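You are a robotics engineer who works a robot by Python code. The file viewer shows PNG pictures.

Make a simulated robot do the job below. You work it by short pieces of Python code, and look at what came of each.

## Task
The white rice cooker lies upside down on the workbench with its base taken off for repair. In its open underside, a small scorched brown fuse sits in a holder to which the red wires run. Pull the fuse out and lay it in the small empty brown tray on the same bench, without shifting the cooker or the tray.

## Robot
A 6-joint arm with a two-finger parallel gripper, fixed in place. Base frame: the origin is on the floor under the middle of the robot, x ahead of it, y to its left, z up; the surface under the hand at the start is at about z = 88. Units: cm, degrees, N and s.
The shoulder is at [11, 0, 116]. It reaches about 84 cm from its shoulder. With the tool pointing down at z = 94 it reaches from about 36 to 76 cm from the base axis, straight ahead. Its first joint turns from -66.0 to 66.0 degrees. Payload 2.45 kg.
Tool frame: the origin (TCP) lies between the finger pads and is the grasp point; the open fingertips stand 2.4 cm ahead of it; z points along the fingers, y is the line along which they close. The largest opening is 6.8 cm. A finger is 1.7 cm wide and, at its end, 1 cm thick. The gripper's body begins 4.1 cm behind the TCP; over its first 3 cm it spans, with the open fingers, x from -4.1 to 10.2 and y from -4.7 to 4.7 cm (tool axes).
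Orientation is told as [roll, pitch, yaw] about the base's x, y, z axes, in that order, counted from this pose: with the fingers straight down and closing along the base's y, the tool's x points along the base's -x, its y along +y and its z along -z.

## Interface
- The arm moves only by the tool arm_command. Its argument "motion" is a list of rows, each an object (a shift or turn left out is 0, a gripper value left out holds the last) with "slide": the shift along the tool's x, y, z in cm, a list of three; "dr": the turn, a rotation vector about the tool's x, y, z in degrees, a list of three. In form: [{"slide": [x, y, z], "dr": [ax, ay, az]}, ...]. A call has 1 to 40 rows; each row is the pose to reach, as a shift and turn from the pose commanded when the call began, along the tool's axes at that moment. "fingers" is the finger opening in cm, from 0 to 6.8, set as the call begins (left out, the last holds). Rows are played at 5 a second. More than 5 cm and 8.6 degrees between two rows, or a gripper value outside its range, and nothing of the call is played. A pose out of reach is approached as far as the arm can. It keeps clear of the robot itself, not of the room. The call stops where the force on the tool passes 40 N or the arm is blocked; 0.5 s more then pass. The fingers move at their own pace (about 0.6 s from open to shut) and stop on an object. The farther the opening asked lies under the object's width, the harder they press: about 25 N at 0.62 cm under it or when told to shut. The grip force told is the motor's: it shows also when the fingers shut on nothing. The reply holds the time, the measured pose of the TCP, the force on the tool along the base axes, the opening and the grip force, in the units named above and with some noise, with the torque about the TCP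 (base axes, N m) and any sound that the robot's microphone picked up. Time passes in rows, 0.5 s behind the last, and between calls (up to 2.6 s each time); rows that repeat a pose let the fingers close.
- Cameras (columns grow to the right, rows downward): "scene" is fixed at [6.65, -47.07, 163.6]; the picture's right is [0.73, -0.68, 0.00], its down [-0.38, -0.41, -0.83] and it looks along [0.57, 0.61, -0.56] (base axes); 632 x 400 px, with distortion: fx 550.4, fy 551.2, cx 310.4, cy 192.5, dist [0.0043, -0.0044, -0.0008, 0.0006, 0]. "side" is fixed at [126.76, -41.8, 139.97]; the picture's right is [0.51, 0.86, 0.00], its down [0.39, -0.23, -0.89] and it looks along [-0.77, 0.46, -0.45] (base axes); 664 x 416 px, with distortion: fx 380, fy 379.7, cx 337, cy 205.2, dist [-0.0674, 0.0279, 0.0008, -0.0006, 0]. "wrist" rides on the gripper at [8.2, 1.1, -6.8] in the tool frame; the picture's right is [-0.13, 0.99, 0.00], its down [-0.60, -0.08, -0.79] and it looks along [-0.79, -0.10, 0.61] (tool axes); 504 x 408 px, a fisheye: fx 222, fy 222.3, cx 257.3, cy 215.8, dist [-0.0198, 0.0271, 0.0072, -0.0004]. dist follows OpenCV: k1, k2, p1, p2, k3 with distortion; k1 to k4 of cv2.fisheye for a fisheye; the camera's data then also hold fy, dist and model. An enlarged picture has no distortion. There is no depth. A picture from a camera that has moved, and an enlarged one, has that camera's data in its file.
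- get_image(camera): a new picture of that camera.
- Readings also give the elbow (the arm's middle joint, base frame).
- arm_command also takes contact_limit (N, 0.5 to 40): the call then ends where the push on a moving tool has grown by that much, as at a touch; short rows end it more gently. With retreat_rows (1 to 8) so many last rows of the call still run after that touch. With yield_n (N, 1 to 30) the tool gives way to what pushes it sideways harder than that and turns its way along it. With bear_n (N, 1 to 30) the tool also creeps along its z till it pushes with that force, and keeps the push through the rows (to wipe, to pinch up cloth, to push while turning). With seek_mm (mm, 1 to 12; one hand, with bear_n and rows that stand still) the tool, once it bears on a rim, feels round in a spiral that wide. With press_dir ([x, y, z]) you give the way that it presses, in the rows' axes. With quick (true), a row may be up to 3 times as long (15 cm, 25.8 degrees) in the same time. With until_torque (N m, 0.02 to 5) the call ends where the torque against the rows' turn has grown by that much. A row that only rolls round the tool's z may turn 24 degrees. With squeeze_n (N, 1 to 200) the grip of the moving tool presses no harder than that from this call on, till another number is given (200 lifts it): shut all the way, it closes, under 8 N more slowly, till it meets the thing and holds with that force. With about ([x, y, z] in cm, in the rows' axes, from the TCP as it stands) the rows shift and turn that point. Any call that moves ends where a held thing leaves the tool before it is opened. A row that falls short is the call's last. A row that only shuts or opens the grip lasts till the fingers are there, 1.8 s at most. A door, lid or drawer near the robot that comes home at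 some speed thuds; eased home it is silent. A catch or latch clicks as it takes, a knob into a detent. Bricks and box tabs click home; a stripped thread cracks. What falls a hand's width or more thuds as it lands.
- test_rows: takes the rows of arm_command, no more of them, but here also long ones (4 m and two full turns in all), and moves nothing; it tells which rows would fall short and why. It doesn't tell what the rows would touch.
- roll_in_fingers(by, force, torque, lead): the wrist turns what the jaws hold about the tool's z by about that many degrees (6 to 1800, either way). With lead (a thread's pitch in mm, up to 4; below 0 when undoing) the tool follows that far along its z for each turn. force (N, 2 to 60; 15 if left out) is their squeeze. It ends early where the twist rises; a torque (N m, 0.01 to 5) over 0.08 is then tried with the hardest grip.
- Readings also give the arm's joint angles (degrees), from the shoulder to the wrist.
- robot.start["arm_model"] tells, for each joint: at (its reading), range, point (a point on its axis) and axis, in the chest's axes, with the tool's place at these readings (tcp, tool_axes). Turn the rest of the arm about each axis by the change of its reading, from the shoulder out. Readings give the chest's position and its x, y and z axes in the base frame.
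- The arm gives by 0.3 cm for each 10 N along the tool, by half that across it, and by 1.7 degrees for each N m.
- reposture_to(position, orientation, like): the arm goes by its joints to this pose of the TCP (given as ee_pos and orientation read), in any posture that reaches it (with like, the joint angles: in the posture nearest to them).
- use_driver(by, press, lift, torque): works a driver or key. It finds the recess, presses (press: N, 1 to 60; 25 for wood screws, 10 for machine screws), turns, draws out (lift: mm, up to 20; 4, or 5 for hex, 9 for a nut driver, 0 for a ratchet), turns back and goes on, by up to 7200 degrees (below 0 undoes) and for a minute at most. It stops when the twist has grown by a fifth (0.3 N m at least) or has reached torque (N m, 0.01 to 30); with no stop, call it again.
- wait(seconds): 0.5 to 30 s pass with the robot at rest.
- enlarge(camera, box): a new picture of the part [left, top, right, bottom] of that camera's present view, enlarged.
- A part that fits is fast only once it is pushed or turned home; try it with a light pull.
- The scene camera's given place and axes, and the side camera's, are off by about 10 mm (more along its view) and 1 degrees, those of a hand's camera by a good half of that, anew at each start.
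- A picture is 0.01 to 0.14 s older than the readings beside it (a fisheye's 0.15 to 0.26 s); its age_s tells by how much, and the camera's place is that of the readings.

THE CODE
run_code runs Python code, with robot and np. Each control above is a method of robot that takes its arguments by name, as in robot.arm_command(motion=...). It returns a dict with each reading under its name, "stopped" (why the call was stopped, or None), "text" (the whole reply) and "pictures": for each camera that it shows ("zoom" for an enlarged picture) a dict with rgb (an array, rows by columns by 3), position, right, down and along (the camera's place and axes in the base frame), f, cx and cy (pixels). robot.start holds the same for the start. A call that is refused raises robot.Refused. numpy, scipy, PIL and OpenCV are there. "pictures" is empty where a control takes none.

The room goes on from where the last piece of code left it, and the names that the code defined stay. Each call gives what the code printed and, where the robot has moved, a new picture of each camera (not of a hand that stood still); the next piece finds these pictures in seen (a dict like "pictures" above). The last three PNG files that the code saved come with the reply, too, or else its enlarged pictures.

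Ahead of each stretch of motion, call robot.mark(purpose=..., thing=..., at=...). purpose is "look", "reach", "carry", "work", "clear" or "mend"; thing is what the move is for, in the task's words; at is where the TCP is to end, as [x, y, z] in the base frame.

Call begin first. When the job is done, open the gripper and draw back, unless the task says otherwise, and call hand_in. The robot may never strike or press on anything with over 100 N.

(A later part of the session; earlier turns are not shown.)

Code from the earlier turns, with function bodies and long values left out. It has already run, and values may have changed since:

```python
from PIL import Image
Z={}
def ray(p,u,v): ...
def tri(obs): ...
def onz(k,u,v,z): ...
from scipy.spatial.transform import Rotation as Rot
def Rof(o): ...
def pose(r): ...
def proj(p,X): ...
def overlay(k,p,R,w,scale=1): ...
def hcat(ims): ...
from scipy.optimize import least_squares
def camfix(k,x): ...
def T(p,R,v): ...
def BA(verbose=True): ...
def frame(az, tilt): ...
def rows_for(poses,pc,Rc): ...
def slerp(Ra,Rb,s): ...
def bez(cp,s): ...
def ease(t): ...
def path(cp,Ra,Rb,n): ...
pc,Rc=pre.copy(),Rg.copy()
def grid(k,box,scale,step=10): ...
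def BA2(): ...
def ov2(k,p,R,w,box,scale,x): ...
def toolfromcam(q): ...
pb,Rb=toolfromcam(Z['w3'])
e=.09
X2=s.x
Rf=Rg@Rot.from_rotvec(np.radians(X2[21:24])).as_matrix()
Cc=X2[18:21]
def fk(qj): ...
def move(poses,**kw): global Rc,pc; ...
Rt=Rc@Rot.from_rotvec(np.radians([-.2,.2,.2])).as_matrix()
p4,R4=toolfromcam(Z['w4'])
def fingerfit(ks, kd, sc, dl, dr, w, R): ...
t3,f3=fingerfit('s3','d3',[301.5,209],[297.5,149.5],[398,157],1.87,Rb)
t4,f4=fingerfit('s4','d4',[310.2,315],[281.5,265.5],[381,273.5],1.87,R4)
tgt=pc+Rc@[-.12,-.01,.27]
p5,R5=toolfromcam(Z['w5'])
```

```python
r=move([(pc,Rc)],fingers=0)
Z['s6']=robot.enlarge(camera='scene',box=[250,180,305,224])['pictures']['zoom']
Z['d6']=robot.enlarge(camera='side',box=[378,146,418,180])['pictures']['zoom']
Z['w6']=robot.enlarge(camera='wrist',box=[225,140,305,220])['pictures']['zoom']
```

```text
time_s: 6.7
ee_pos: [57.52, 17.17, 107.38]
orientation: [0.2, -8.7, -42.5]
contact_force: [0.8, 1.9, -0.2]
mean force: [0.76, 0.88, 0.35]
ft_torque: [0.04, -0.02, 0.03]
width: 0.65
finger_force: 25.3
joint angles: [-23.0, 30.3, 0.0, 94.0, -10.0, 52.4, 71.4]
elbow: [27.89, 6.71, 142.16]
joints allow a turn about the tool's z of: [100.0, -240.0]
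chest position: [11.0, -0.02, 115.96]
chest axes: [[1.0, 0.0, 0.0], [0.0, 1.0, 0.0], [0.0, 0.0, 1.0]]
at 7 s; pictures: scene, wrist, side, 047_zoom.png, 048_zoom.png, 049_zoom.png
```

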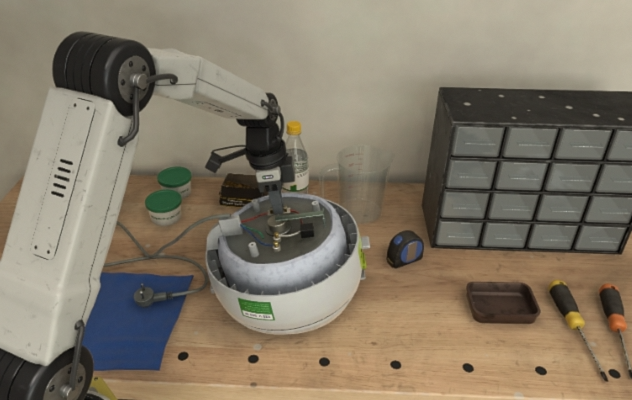

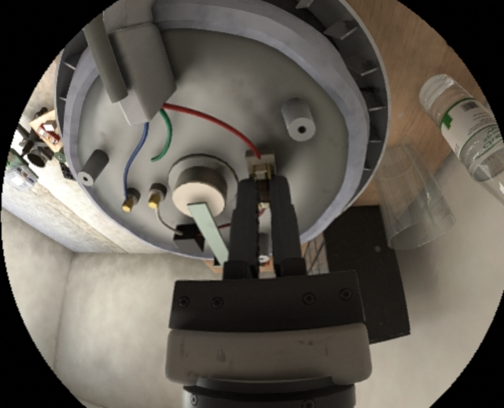

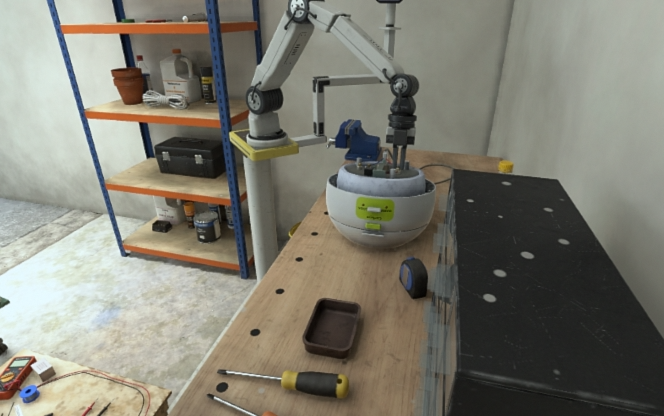

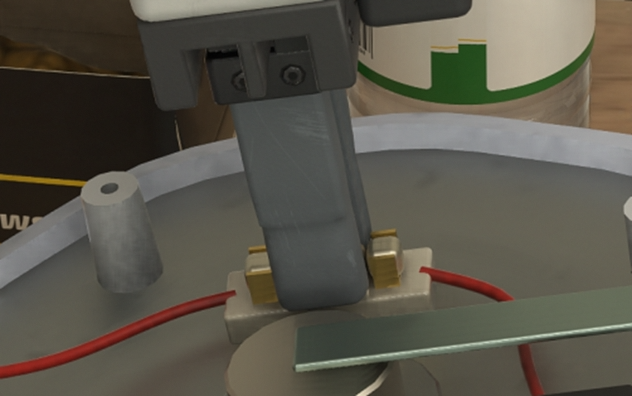

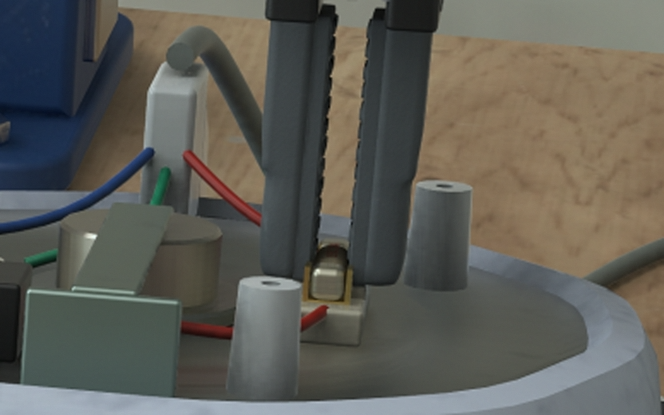

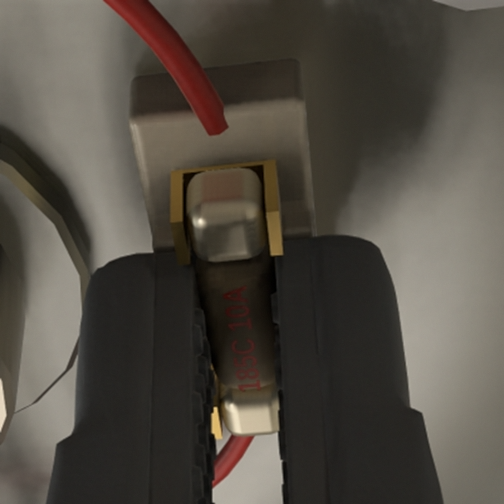

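```python
tgt=pc+Rc@[0,0,-3.0]
robot.mark(purpose='work',thing='scorched brown fuse',at=tgt.round(2).tolist())
r=move([(pc+Rc@[0,0,-d],Rc) for d in(.1,.25,.45,.7,1.0,1.35,1.75,2.2,2.65,3.0)],contact_limit=18)
Z['s7']=robot.enlarge(camera='scene',box=[250,180,305,224])['pictures']['zoom']
Z['d7']=robot.enlarge(camera='side',box=[378,146,418,180])['pictures']['zoom']
Z['w7']=robot.enlarge(camera='wrist',box=[225,140,305,220])['pictures']['zoom']
```

```text
time_s: 9.1
ee_pos: [57.39, 17.34, 110.28]
orientation: [0.1, -8.7, -42.5]
contact_force: [-0.1, 0.6, 0.3]
ft_torque: [-0.08, 0.04, 0.01]
width: 0.64
finger_force: 24.6
joint angles: [-23.4, 27.7, 0.0, 92.8, -9.6, 56.2, 71.0]
elbow: [26.56, 6.87, 142.58]
joints allow a turn about the tool's z of: [100.0, -240.0]
chest position: [11.0, -0.02, 115.96]
chest axes: [[1.0, 0.0, 0.0], [0.0, 1.0, 0.0], [0.0, 0.0, 1.0]]
heard: pop
at 9 s; pictures: scene, wrist, side, 052_zoom.png, 053_zoom.png, 054_zoom.png
```

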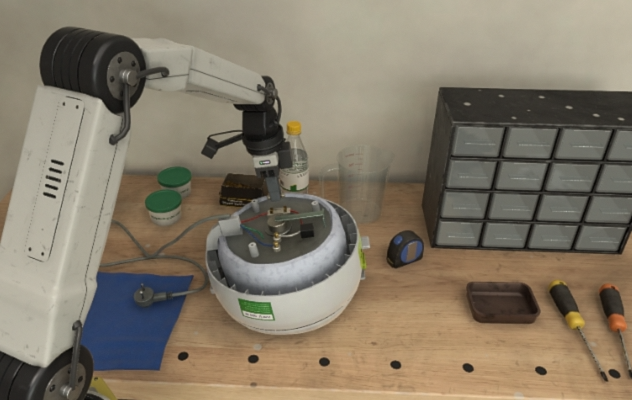

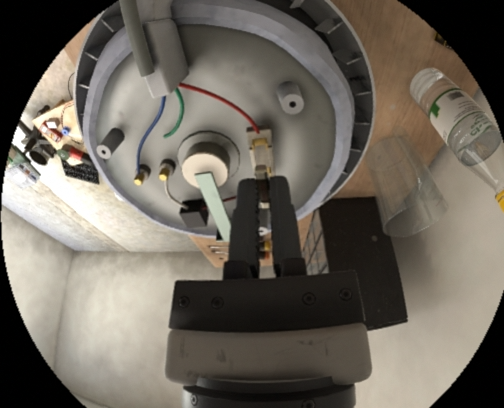

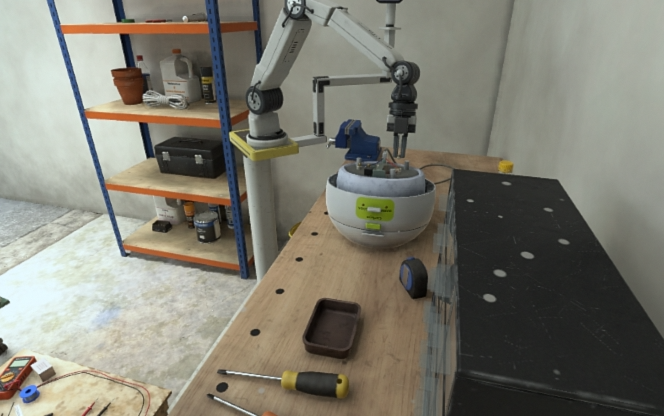

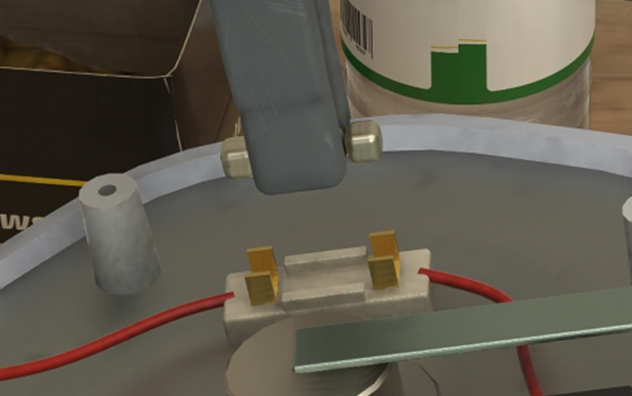

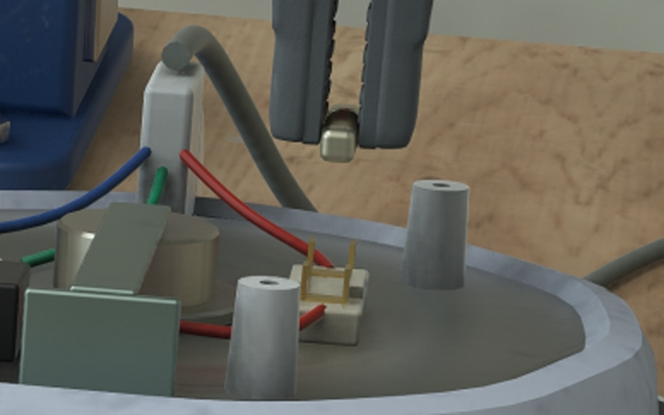

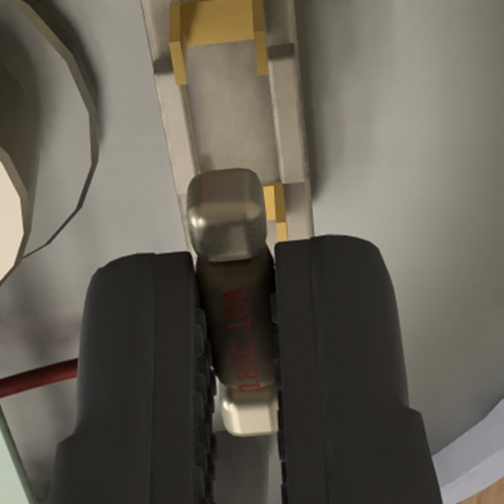

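```python
Z['sfull']=robot.start['pictures']['scene']
def onz2(k,u,v,z):
    o,d=ray(camfix(k,X2),u,v);return (o+d*(z-o[2])/d[2])
cabA,cabB=onz2('sfull',432,247,88),onz2('sfull',625,253,88);print('cabinet',cabA,cabB,'tape',onz2('sfull',405,262,88))
print('tray foot',onz2('s2',320,331,88),'rim near',onz2('s2',335,284,90.55))
fo=np.array([0,0,2.3])
Rp=frame(-30,25);Fp=np.array([82.1,-15.7,89.3])
place=Fp-Rp@fo
above=place+[-.6,.35,3.2]
ps=path([pc,pc+[1.5,-3,7],above+[-5,1,24],above],Rc,Rp,20)
body=np.array([[x,y,z] for x in(-4.1,3,10.2) for y in(-4.7,0,4.7) for z in(-4.1,-9)]+[[1.6,0,2.7],[-1.6,0,2.7]])
cn=np.cross(cabB-cabA,[0,0,1]);cn/=np.linalg.norm(cn)
prev=pc
for p,R in ps:
    W=p+body@R.T
    dr=np.maximum(np.linalg.norm(W[:,:2]-[56,13.5],axis=1)-16,0);dz=np.maximum(W[:,2]-107.5,0)
    wr=p-R[:,2]*17.7
    print(p.round(1),'step',round(np.linalg.norm(p-prev),1),'cooker',np.hypot(dr,dz).min().round(1),'cab',((W-cabA)@cn).min().round(1),'reach',np.linalg.norm(wr-[11,0,116]).round(1));prev=p
print(np.linalg.norm(place-Rp[:,2]*17.7-[11,0,116]))
print(robot.test_rows(motion=rows_for(ps+[(place-[0,0,.6],Rp)],pc,Rc))['text'])
```

```text
cabinet [88.17242648  3.11836019 88.        ] [116.68551789 -25.47114054  88.        ] tape [80.13496688  3.89478312 88.        ]
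tray foot [ 80.47117961 -19.13142871  88.        ] rim near [ 80.07983937 -19.32454841  90.55      ]
[ 57.3  17.2 110.5] step 0.2 cooker 0.1 cab 7.1 reach 49.6
[ 57.5  16.9 110.9] step 0.5 cooker 0.5 cab 7.1 reach 49.7
[ 57.7  16.4 111.5] step 0.9 cooker 1.1 cab 7.3 reach 49.8
[ 58.2  15.5 112.3] step 1.3 cooker 1.9 cab 7.5 reach 50.0
[ 59.   14.2 113.1] step 1.8 cooker 2.6 cab 7.9 reach 50.3
[ 60.2  12.3 113.9] step 2.3 cooker 3.4 cab 8.4 reach 50.7
[ 61.6   9.9 114.4] step 2.9 cooker 3.9 cab 9.1 reach 51.4
[ 63.4   7.  114.7] step 3.4 cooker 4.2 cab 9.8 reach 52.2
[ 65.5   3.8 114.6] step 3.8 cooker 4.1 cab 10.6 reach 53.3
[ 67.7   0.4 114.1] step 4.1 cooker 3.6 cab 11.4 reach 54.6
[ 69.9  -2.9 113. ] step 4.2 cooker 5.4 cab 12.1 reach 56.1
[ 72.2  -6.  111.4] step 4.1 cooker 4.4 cab 12.7 reach 57.6
[ 74.2  -8.7 109.3] step 4.0 cooker 2.3 cab 13.2 reach 59.1
[ 76.  -10.9 106.8] step 3.8 cooker 3.7 cab 13.5 reach 60.4
[ 77.6 -12.6 104.1] step 3.5 cooker 4.3 cab 13.6 reach 61.6
[ 78.7 -13.7 101.3] step 3.2 cooker 5.7 cab 13.5 reach 62.6
[ 79.6 -14.4  98.7] step 2.8 cooker 6.8 cab 13.4 reach 63.3
[ 80.2 -14.7  96.5] step 2.2 cooker 7.3 cab 13.2 reach 63.9
[ 80.5 -14.8  95.1] step 1.5 cooker 7.6 cab 13.0 reach 64.3
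[ 80.7 -14.9  94.6] step 0.5 cooker 7.7 cab 13.0 reach 64.4
65.36858885172985
every row is in reach
at 9 s; pictures: scene, wrist, side
```

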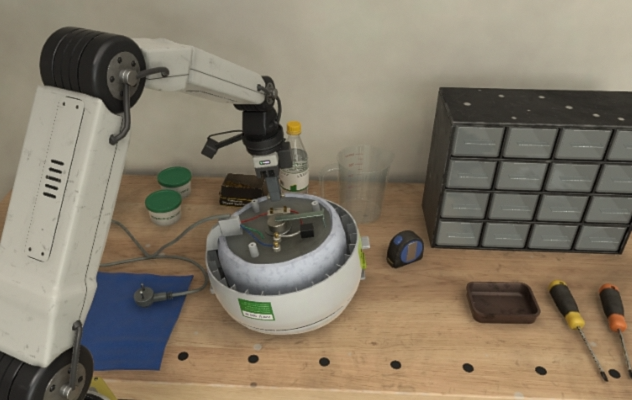

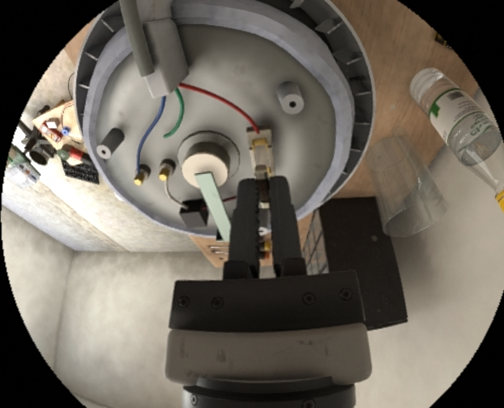

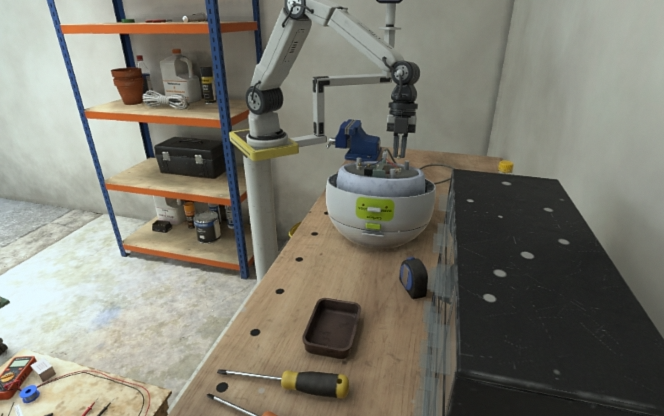

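```python
Rp=frame(-30,26);place=Fp-Rp@fo;above=place+[-.5,.3,3.2]
robot.mark(purpose='carry',thing='scorched brown fuse to the small empty brown tray',at=place.round(2).tolist())
ps=path([pc,pc+[1.0,-2.5,8],above+[-4,0.5,25],above],Rc,Rp,22)
r=move(ps)
Z['s8']=robot.enlarge(camera='scene',box=[450,255,560,335])['pictures']['zoom']
Z['d8']=robot.enlarge(camera='side',box=[280,275,390,365])['pictures']['zoom']
Z['w8']=robot.enlarge(camera='wrist',box=[160,70,380,250])['pictures']['zoom']
print(above)
```

```text
time_s: 13.8
ee_pos: [80.57, -14.63, 94.46]
orientation: [-0.2, -25.9, -29.9]
contact_force: [-0.6, 0.9, 0.2]
ft_torque: [0.0, -0.01, 0.0]
width: 0.64
finger_force: 25.5
joint angles: [9.7, 74.7, 0.0, 39.1, -13.2, 42.4, 28.2]
elbow: [41.82, -5.33, 121.61]
joints allow a turn about the tool's z of: [140.0, -200.0]
chest position: [11.0, -0.02, 115.96]
chest axes: [[1.0, 0.0, 0.0], [0.0, 1.0, 0.0], [0.0, 0.0, 1.0]]
[ 80.72682674 -14.89587318  94.56722631]
at 14 s; pictures: scene, wrist, side, 059_zoom.png, 060_zoom.png, 061_zoom.png
```

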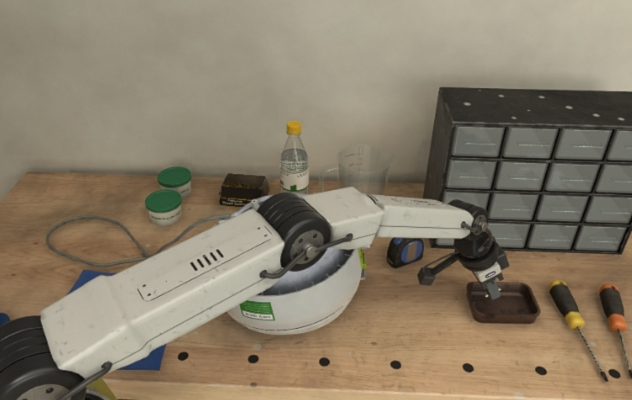

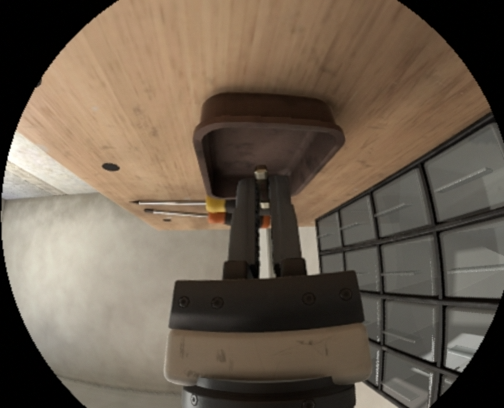

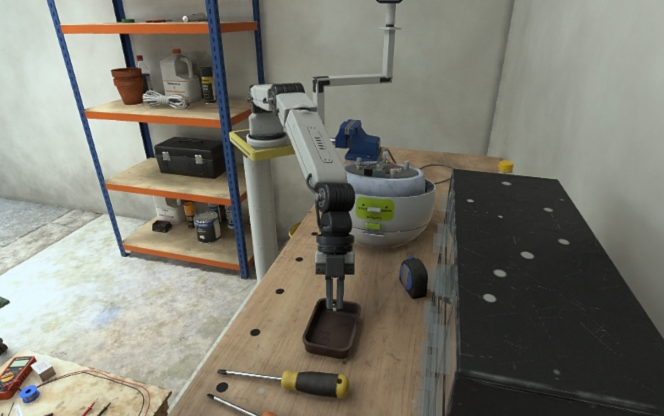

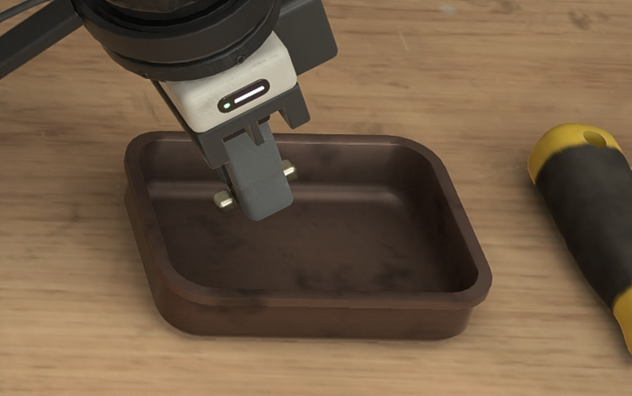

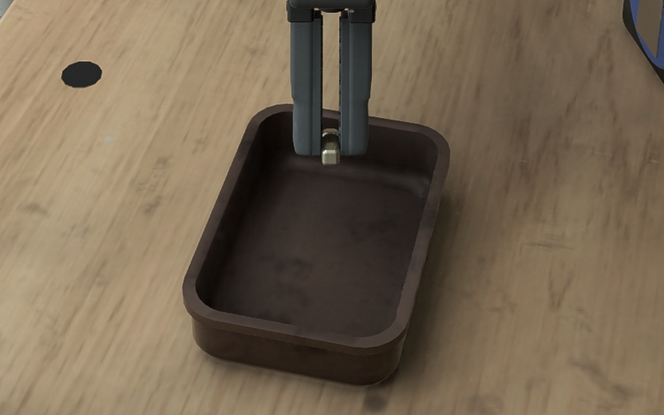

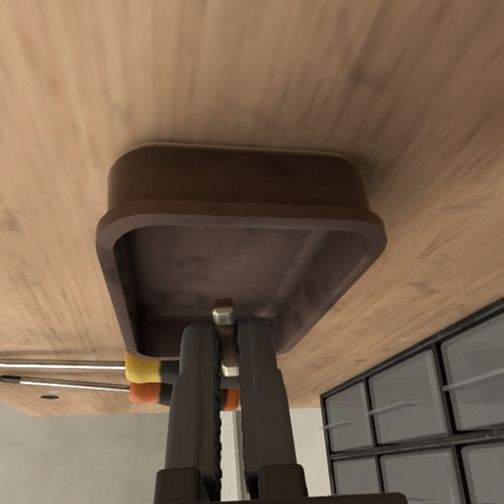

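```python
def tri2(obs):
    A=np.zeros((3,3));b=np.zeros(3);R=[]
    for k,u,v in obs:
        o,d=ray(camfix(k,X2),u,v);M=np.eye(3)-np.outer(d,d);A+=M;b+=M@o;R.append((o,M))
    x=np.linalg.solve(A,b)
    return x.round(2),[round(float(np.linalg.norm(M@(x-o))),2) for o,M in R]
p8,R8=toolfromcam(Z['w8'])
print('capB seen',tri2([('s8',289,170),('d8',331,151)]),'by arm',T(p8,R8,[-1.25,0,2.3]).round(2))
print('capA seen',tri2([('s8',225,201),('d8',331,136)]),'by arm',T(p8,R8,[1.25,0,2.3]).round(2))
print('lowest',T(p8,R8,[1.5,0,2.62]).round(2))
print('hole',tri2([('d8',82,74),('sfull',395.5,364.5)]),tri2([('d8',82,74),('sfull',468,367.5)]))
print('rim near corners',tri2([('s2',145,283),('d2',256,56)]),tri2([('s2',90,93),('d2',465,88)]))
for z in(90.3,90.6,90.9): 
    a,b=onz2('w8',88,209,z),onz2('w8',405,223,z);print(z,a.round(2),b.round(2),np.linalg.norm(a-b).round(2))
for z in(87.7,88,88.3): print(z,onz2('w8',245,148,z).round(2),onz2('s2',320,331,z).round(2),onz2('d2',290,345,z).round(2))
print(onz2('d2',285,306,90.55))
```

```text
capB seen (array([ 82.29, -15.65,  92.85]), [0.06, 0.06]) by arm [ 82.51 -15.77  92.88]
capA seen (array([ 80.38, -14.47,  91.64]), [0.01, 0.01]) by arm [ 80.57 -14.65  91.78]
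lowest [ 80.49 -14.61  91.38]
hole (array([ 60.76, -13.99,  83.6 ]), [4.0, 4.0]) (array([ 67.41, -20.08,  87.76]), [0.02, 0.02])
rim near corners (array([ 75.76, -15.26,  90.49]), [0.0, 0.0]) (array([81.69, -9.09, 90.63]), [0.05, 0.05])
90.3 [ 76.12 -15.53  90.3 ] [82.05 -9.48 90.3 ] 8.48
90.6 [ 75.88 -15.2   90.6 ] [81.55 -9.42 90.6 ] 8.09
90.9 [ 75.65 -14.87  90.9 ] [81.04 -9.37 90.9 ] 7.7
87.7 [ 79.42 -12.85  87.7 ] [ 80.76 -19.02  87.7 ] [ 86.96 -19.93  87.7 ]
88 [ 79.15 -12.7   88.  ] [ 80.47 -19.13  88.  ] [ 87.18 -20.06  88.  ]
88.3 [ 78.87 -12.55  88.3 ] [ 80.18 -19.24  88.3 ] [ 87.41 -20.19  88.3 ]
[ 87.5943549  -20.49652762  90.55      ]
at 14 s; pictures: none, as the robot has not moved
```

```python
ds=[.2,.6,1.05,1.5,1.9,2.25,2.5,2.68,2.8,2.9,2.98,3.06,3.14,3.22,3.3,3.38,3.46,3.54]
ps=[(pc+np.array([.5*min(d/2.7,1),-.3*min(d/2.7,1),-d]),Rc) for d in ds]
r=move(ps,contact_limit=2)
Z['s9']=robot.enlarge(camera='scene',box=[450,255,560,335])['pictures']['zoom']
Z['d9']=robot.enlarge(camera='side',box=[295,290,375,360])['pictures']['zoom']
Z['w9']=robot.enlarge(camera='wrist',box=[205,120,325,240])['pictures']['zoom']
p9,R9=toolfromcam(Z['w9']);print('lowest',T(p9,R9,[1.5,0,2.62]).round(2))
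```

```text
time_s: 17.2
ee_pos: [81.15, -15.1, 91.56]
orientation: [-0.2, -25.9, -29.9]
contact_force: [-0.9, -0.2, 0.2]
ft_torque: [-0.03, -0.01, 0.03]
width: 0.64
finger_force: 25.5
joint angles: [10.0, 81.1, 0.0, 31.7, -12.9, 43.4, 27.5]
elbow: [42.62, -5.34, 118.12]
joints allow a turn about the tool's z of: [140.0, -200.0]
chest position: [11.0, -0.02, 115.96]
chest axes: [[1.0, 0.0, 0.0], [0.0, 1.0, 0.0], [0.0, 0.0, 1.0]]
stopped in row 14: the force on the tool changed by as much as was asked; the commanded pose now lies on the row's line, as far along as the tool got
lowest [ 81.24 -14.94  88.56]
at 17 s; pictures: scene, wrist, side, 064_zoom.png, 065_zoom.png, 066_zoom.png
```

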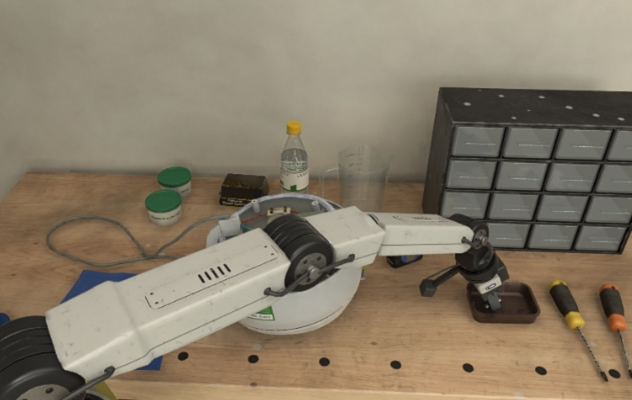

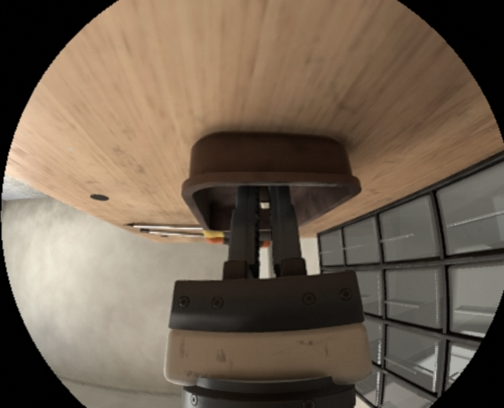

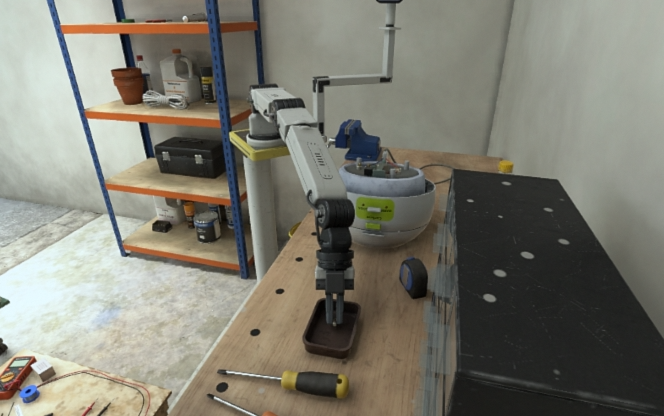

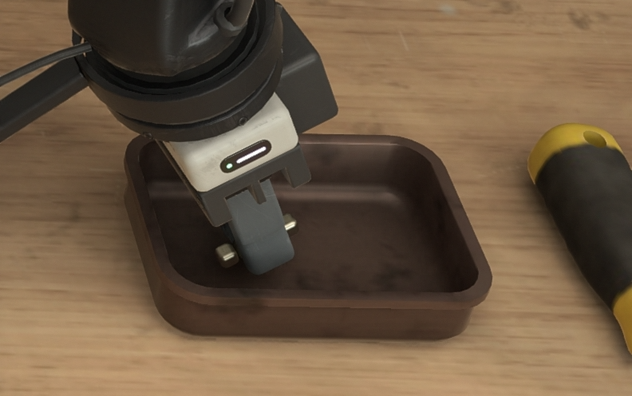

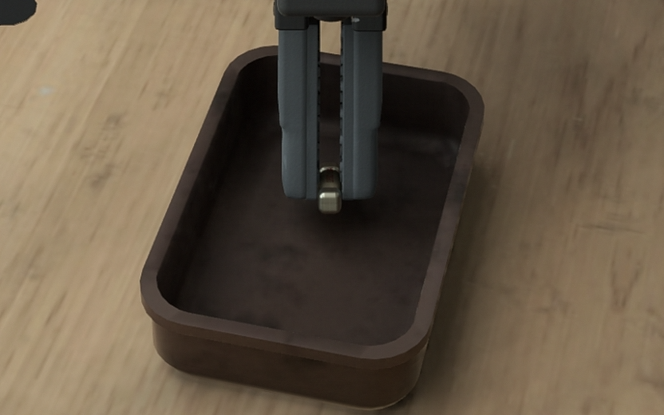

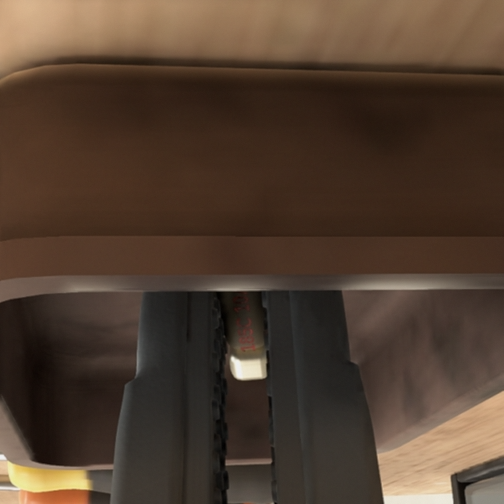

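```python
end=pc+np.array([-5,-0.5,17])
robot.mark(purpose='clear',thing='scorched brown fuse in the brown tray',at=end.round(2).tolist())
Re=frame(-30,18)
ps=[(pc,Rc)]*3+path([pc,pc+[-1.2,.6,6],end],Rc,Re,10)
for p,R in ps[3::3]:
    W=p+body@R.T;print(np.hypot(np.maximum(np.linalg.norm(W[:,:2]-[56,13.5],axis=1)-16,0),np.maximum(W[:,2]-107.5,0)).min().round(1))
r=move(ps,fingers=2.0)
Z['s10']=robot.enlarge(camera='scene',box=[450,265,560,335])['pictures']['zoom']
Z['d10']=robot.enlarge(camera='side',box=[280,285,390,370])['pictures']['zoom']
Z['d11']=robot.enlarge(camera='side',box=[335,135,425,200])['pictures']['zoom']
I=lambda k:Image.fromarray(Z[k]['rgb'])
hcat([I('s2'),I('s10')]).save('a.png');hcat([I('d2'),I('d10')]).save('b.png');hcat([I('d0'),I('d11')]).save('c.png')
```

```text
8.1
7.4
6.7
7.7
time_s: 20.2
ee_pos: [76.09, -15.66, 108.41]
orientation: [0.3, -18.0, -30.1]
contact_force: [0.2, 0.7, -0.1]
ft_torque: [-0.01, 0.01, 0.02]
width: 2.03
finger_force: 0.1
joint angles: [12.2, 55.7, 0.0, 49.7, -6.1, 57.4, 20.3]
elbow: [38.26, -5.92, 131.78]
joints allow a turn about the tool's z of: [150.0, -190.0]
chest position: [11.0, -0.02, 115.96]
chest axes: [[1.0, 0.0, 0.0], [0.0, 1.0, 0.0], [0.0, 0.0, 1.0]]
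at 20 s; pictures: scene, wrist, side, a.png, b.png, c.png
```

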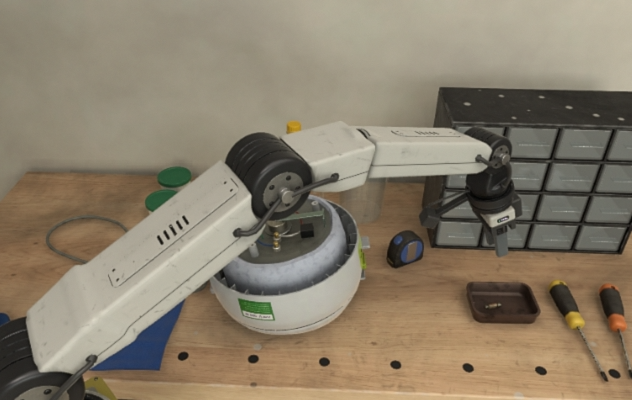

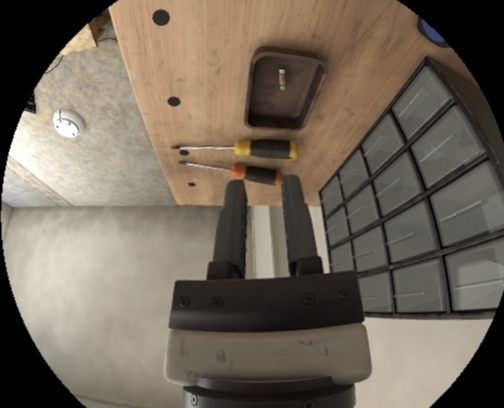

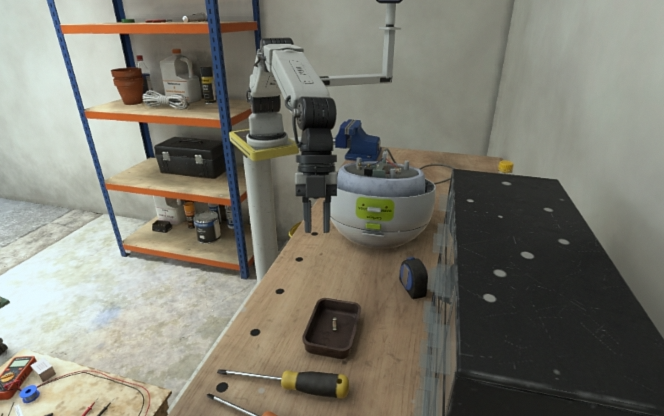

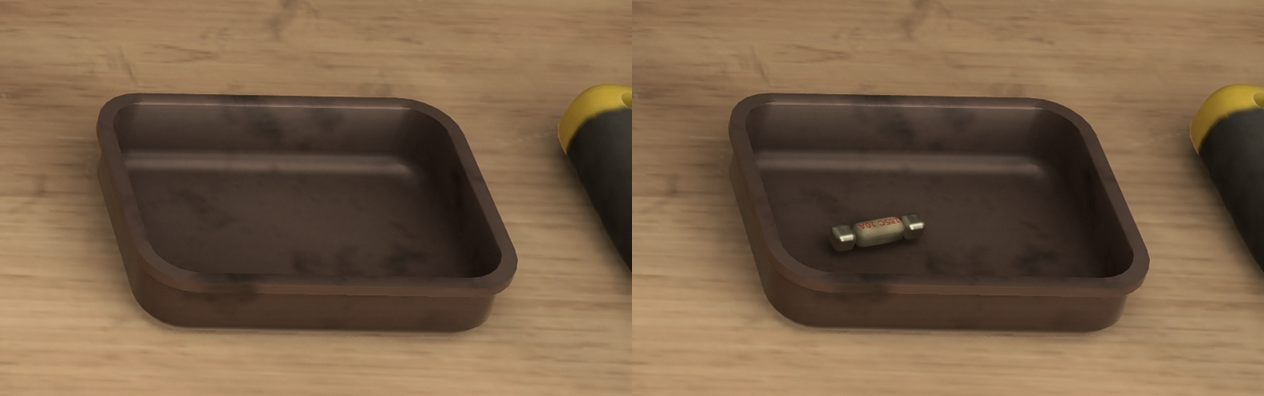

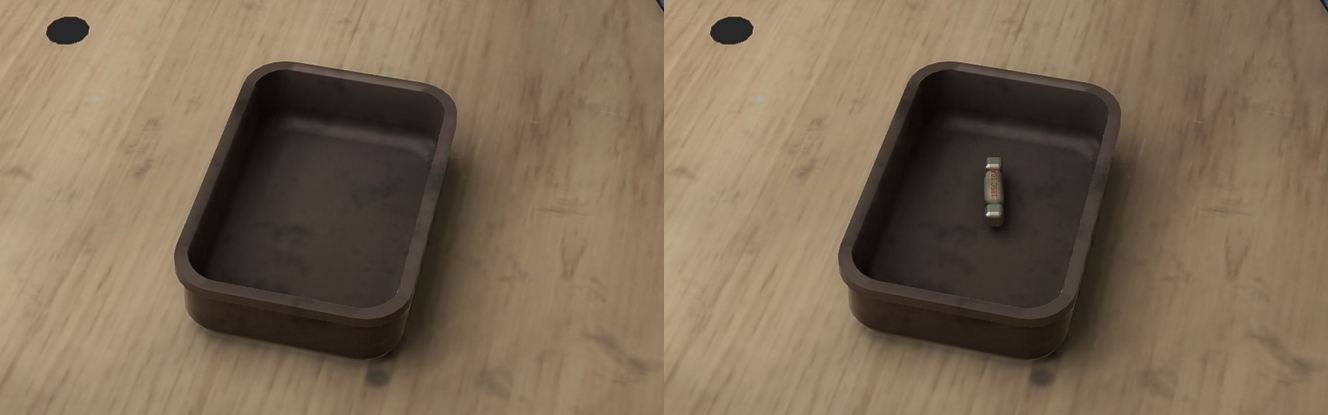

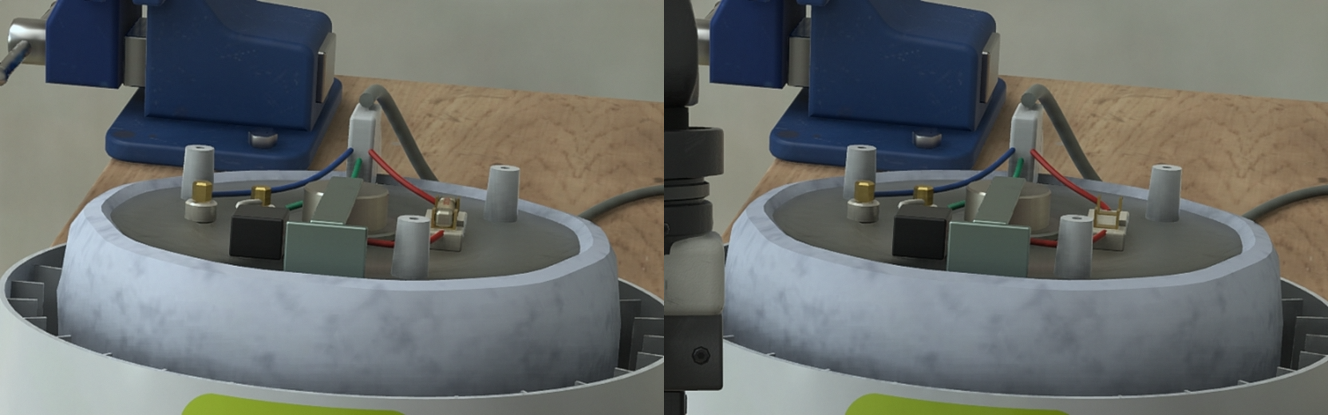

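Request:
hand_in()

```text
Handed in.
```

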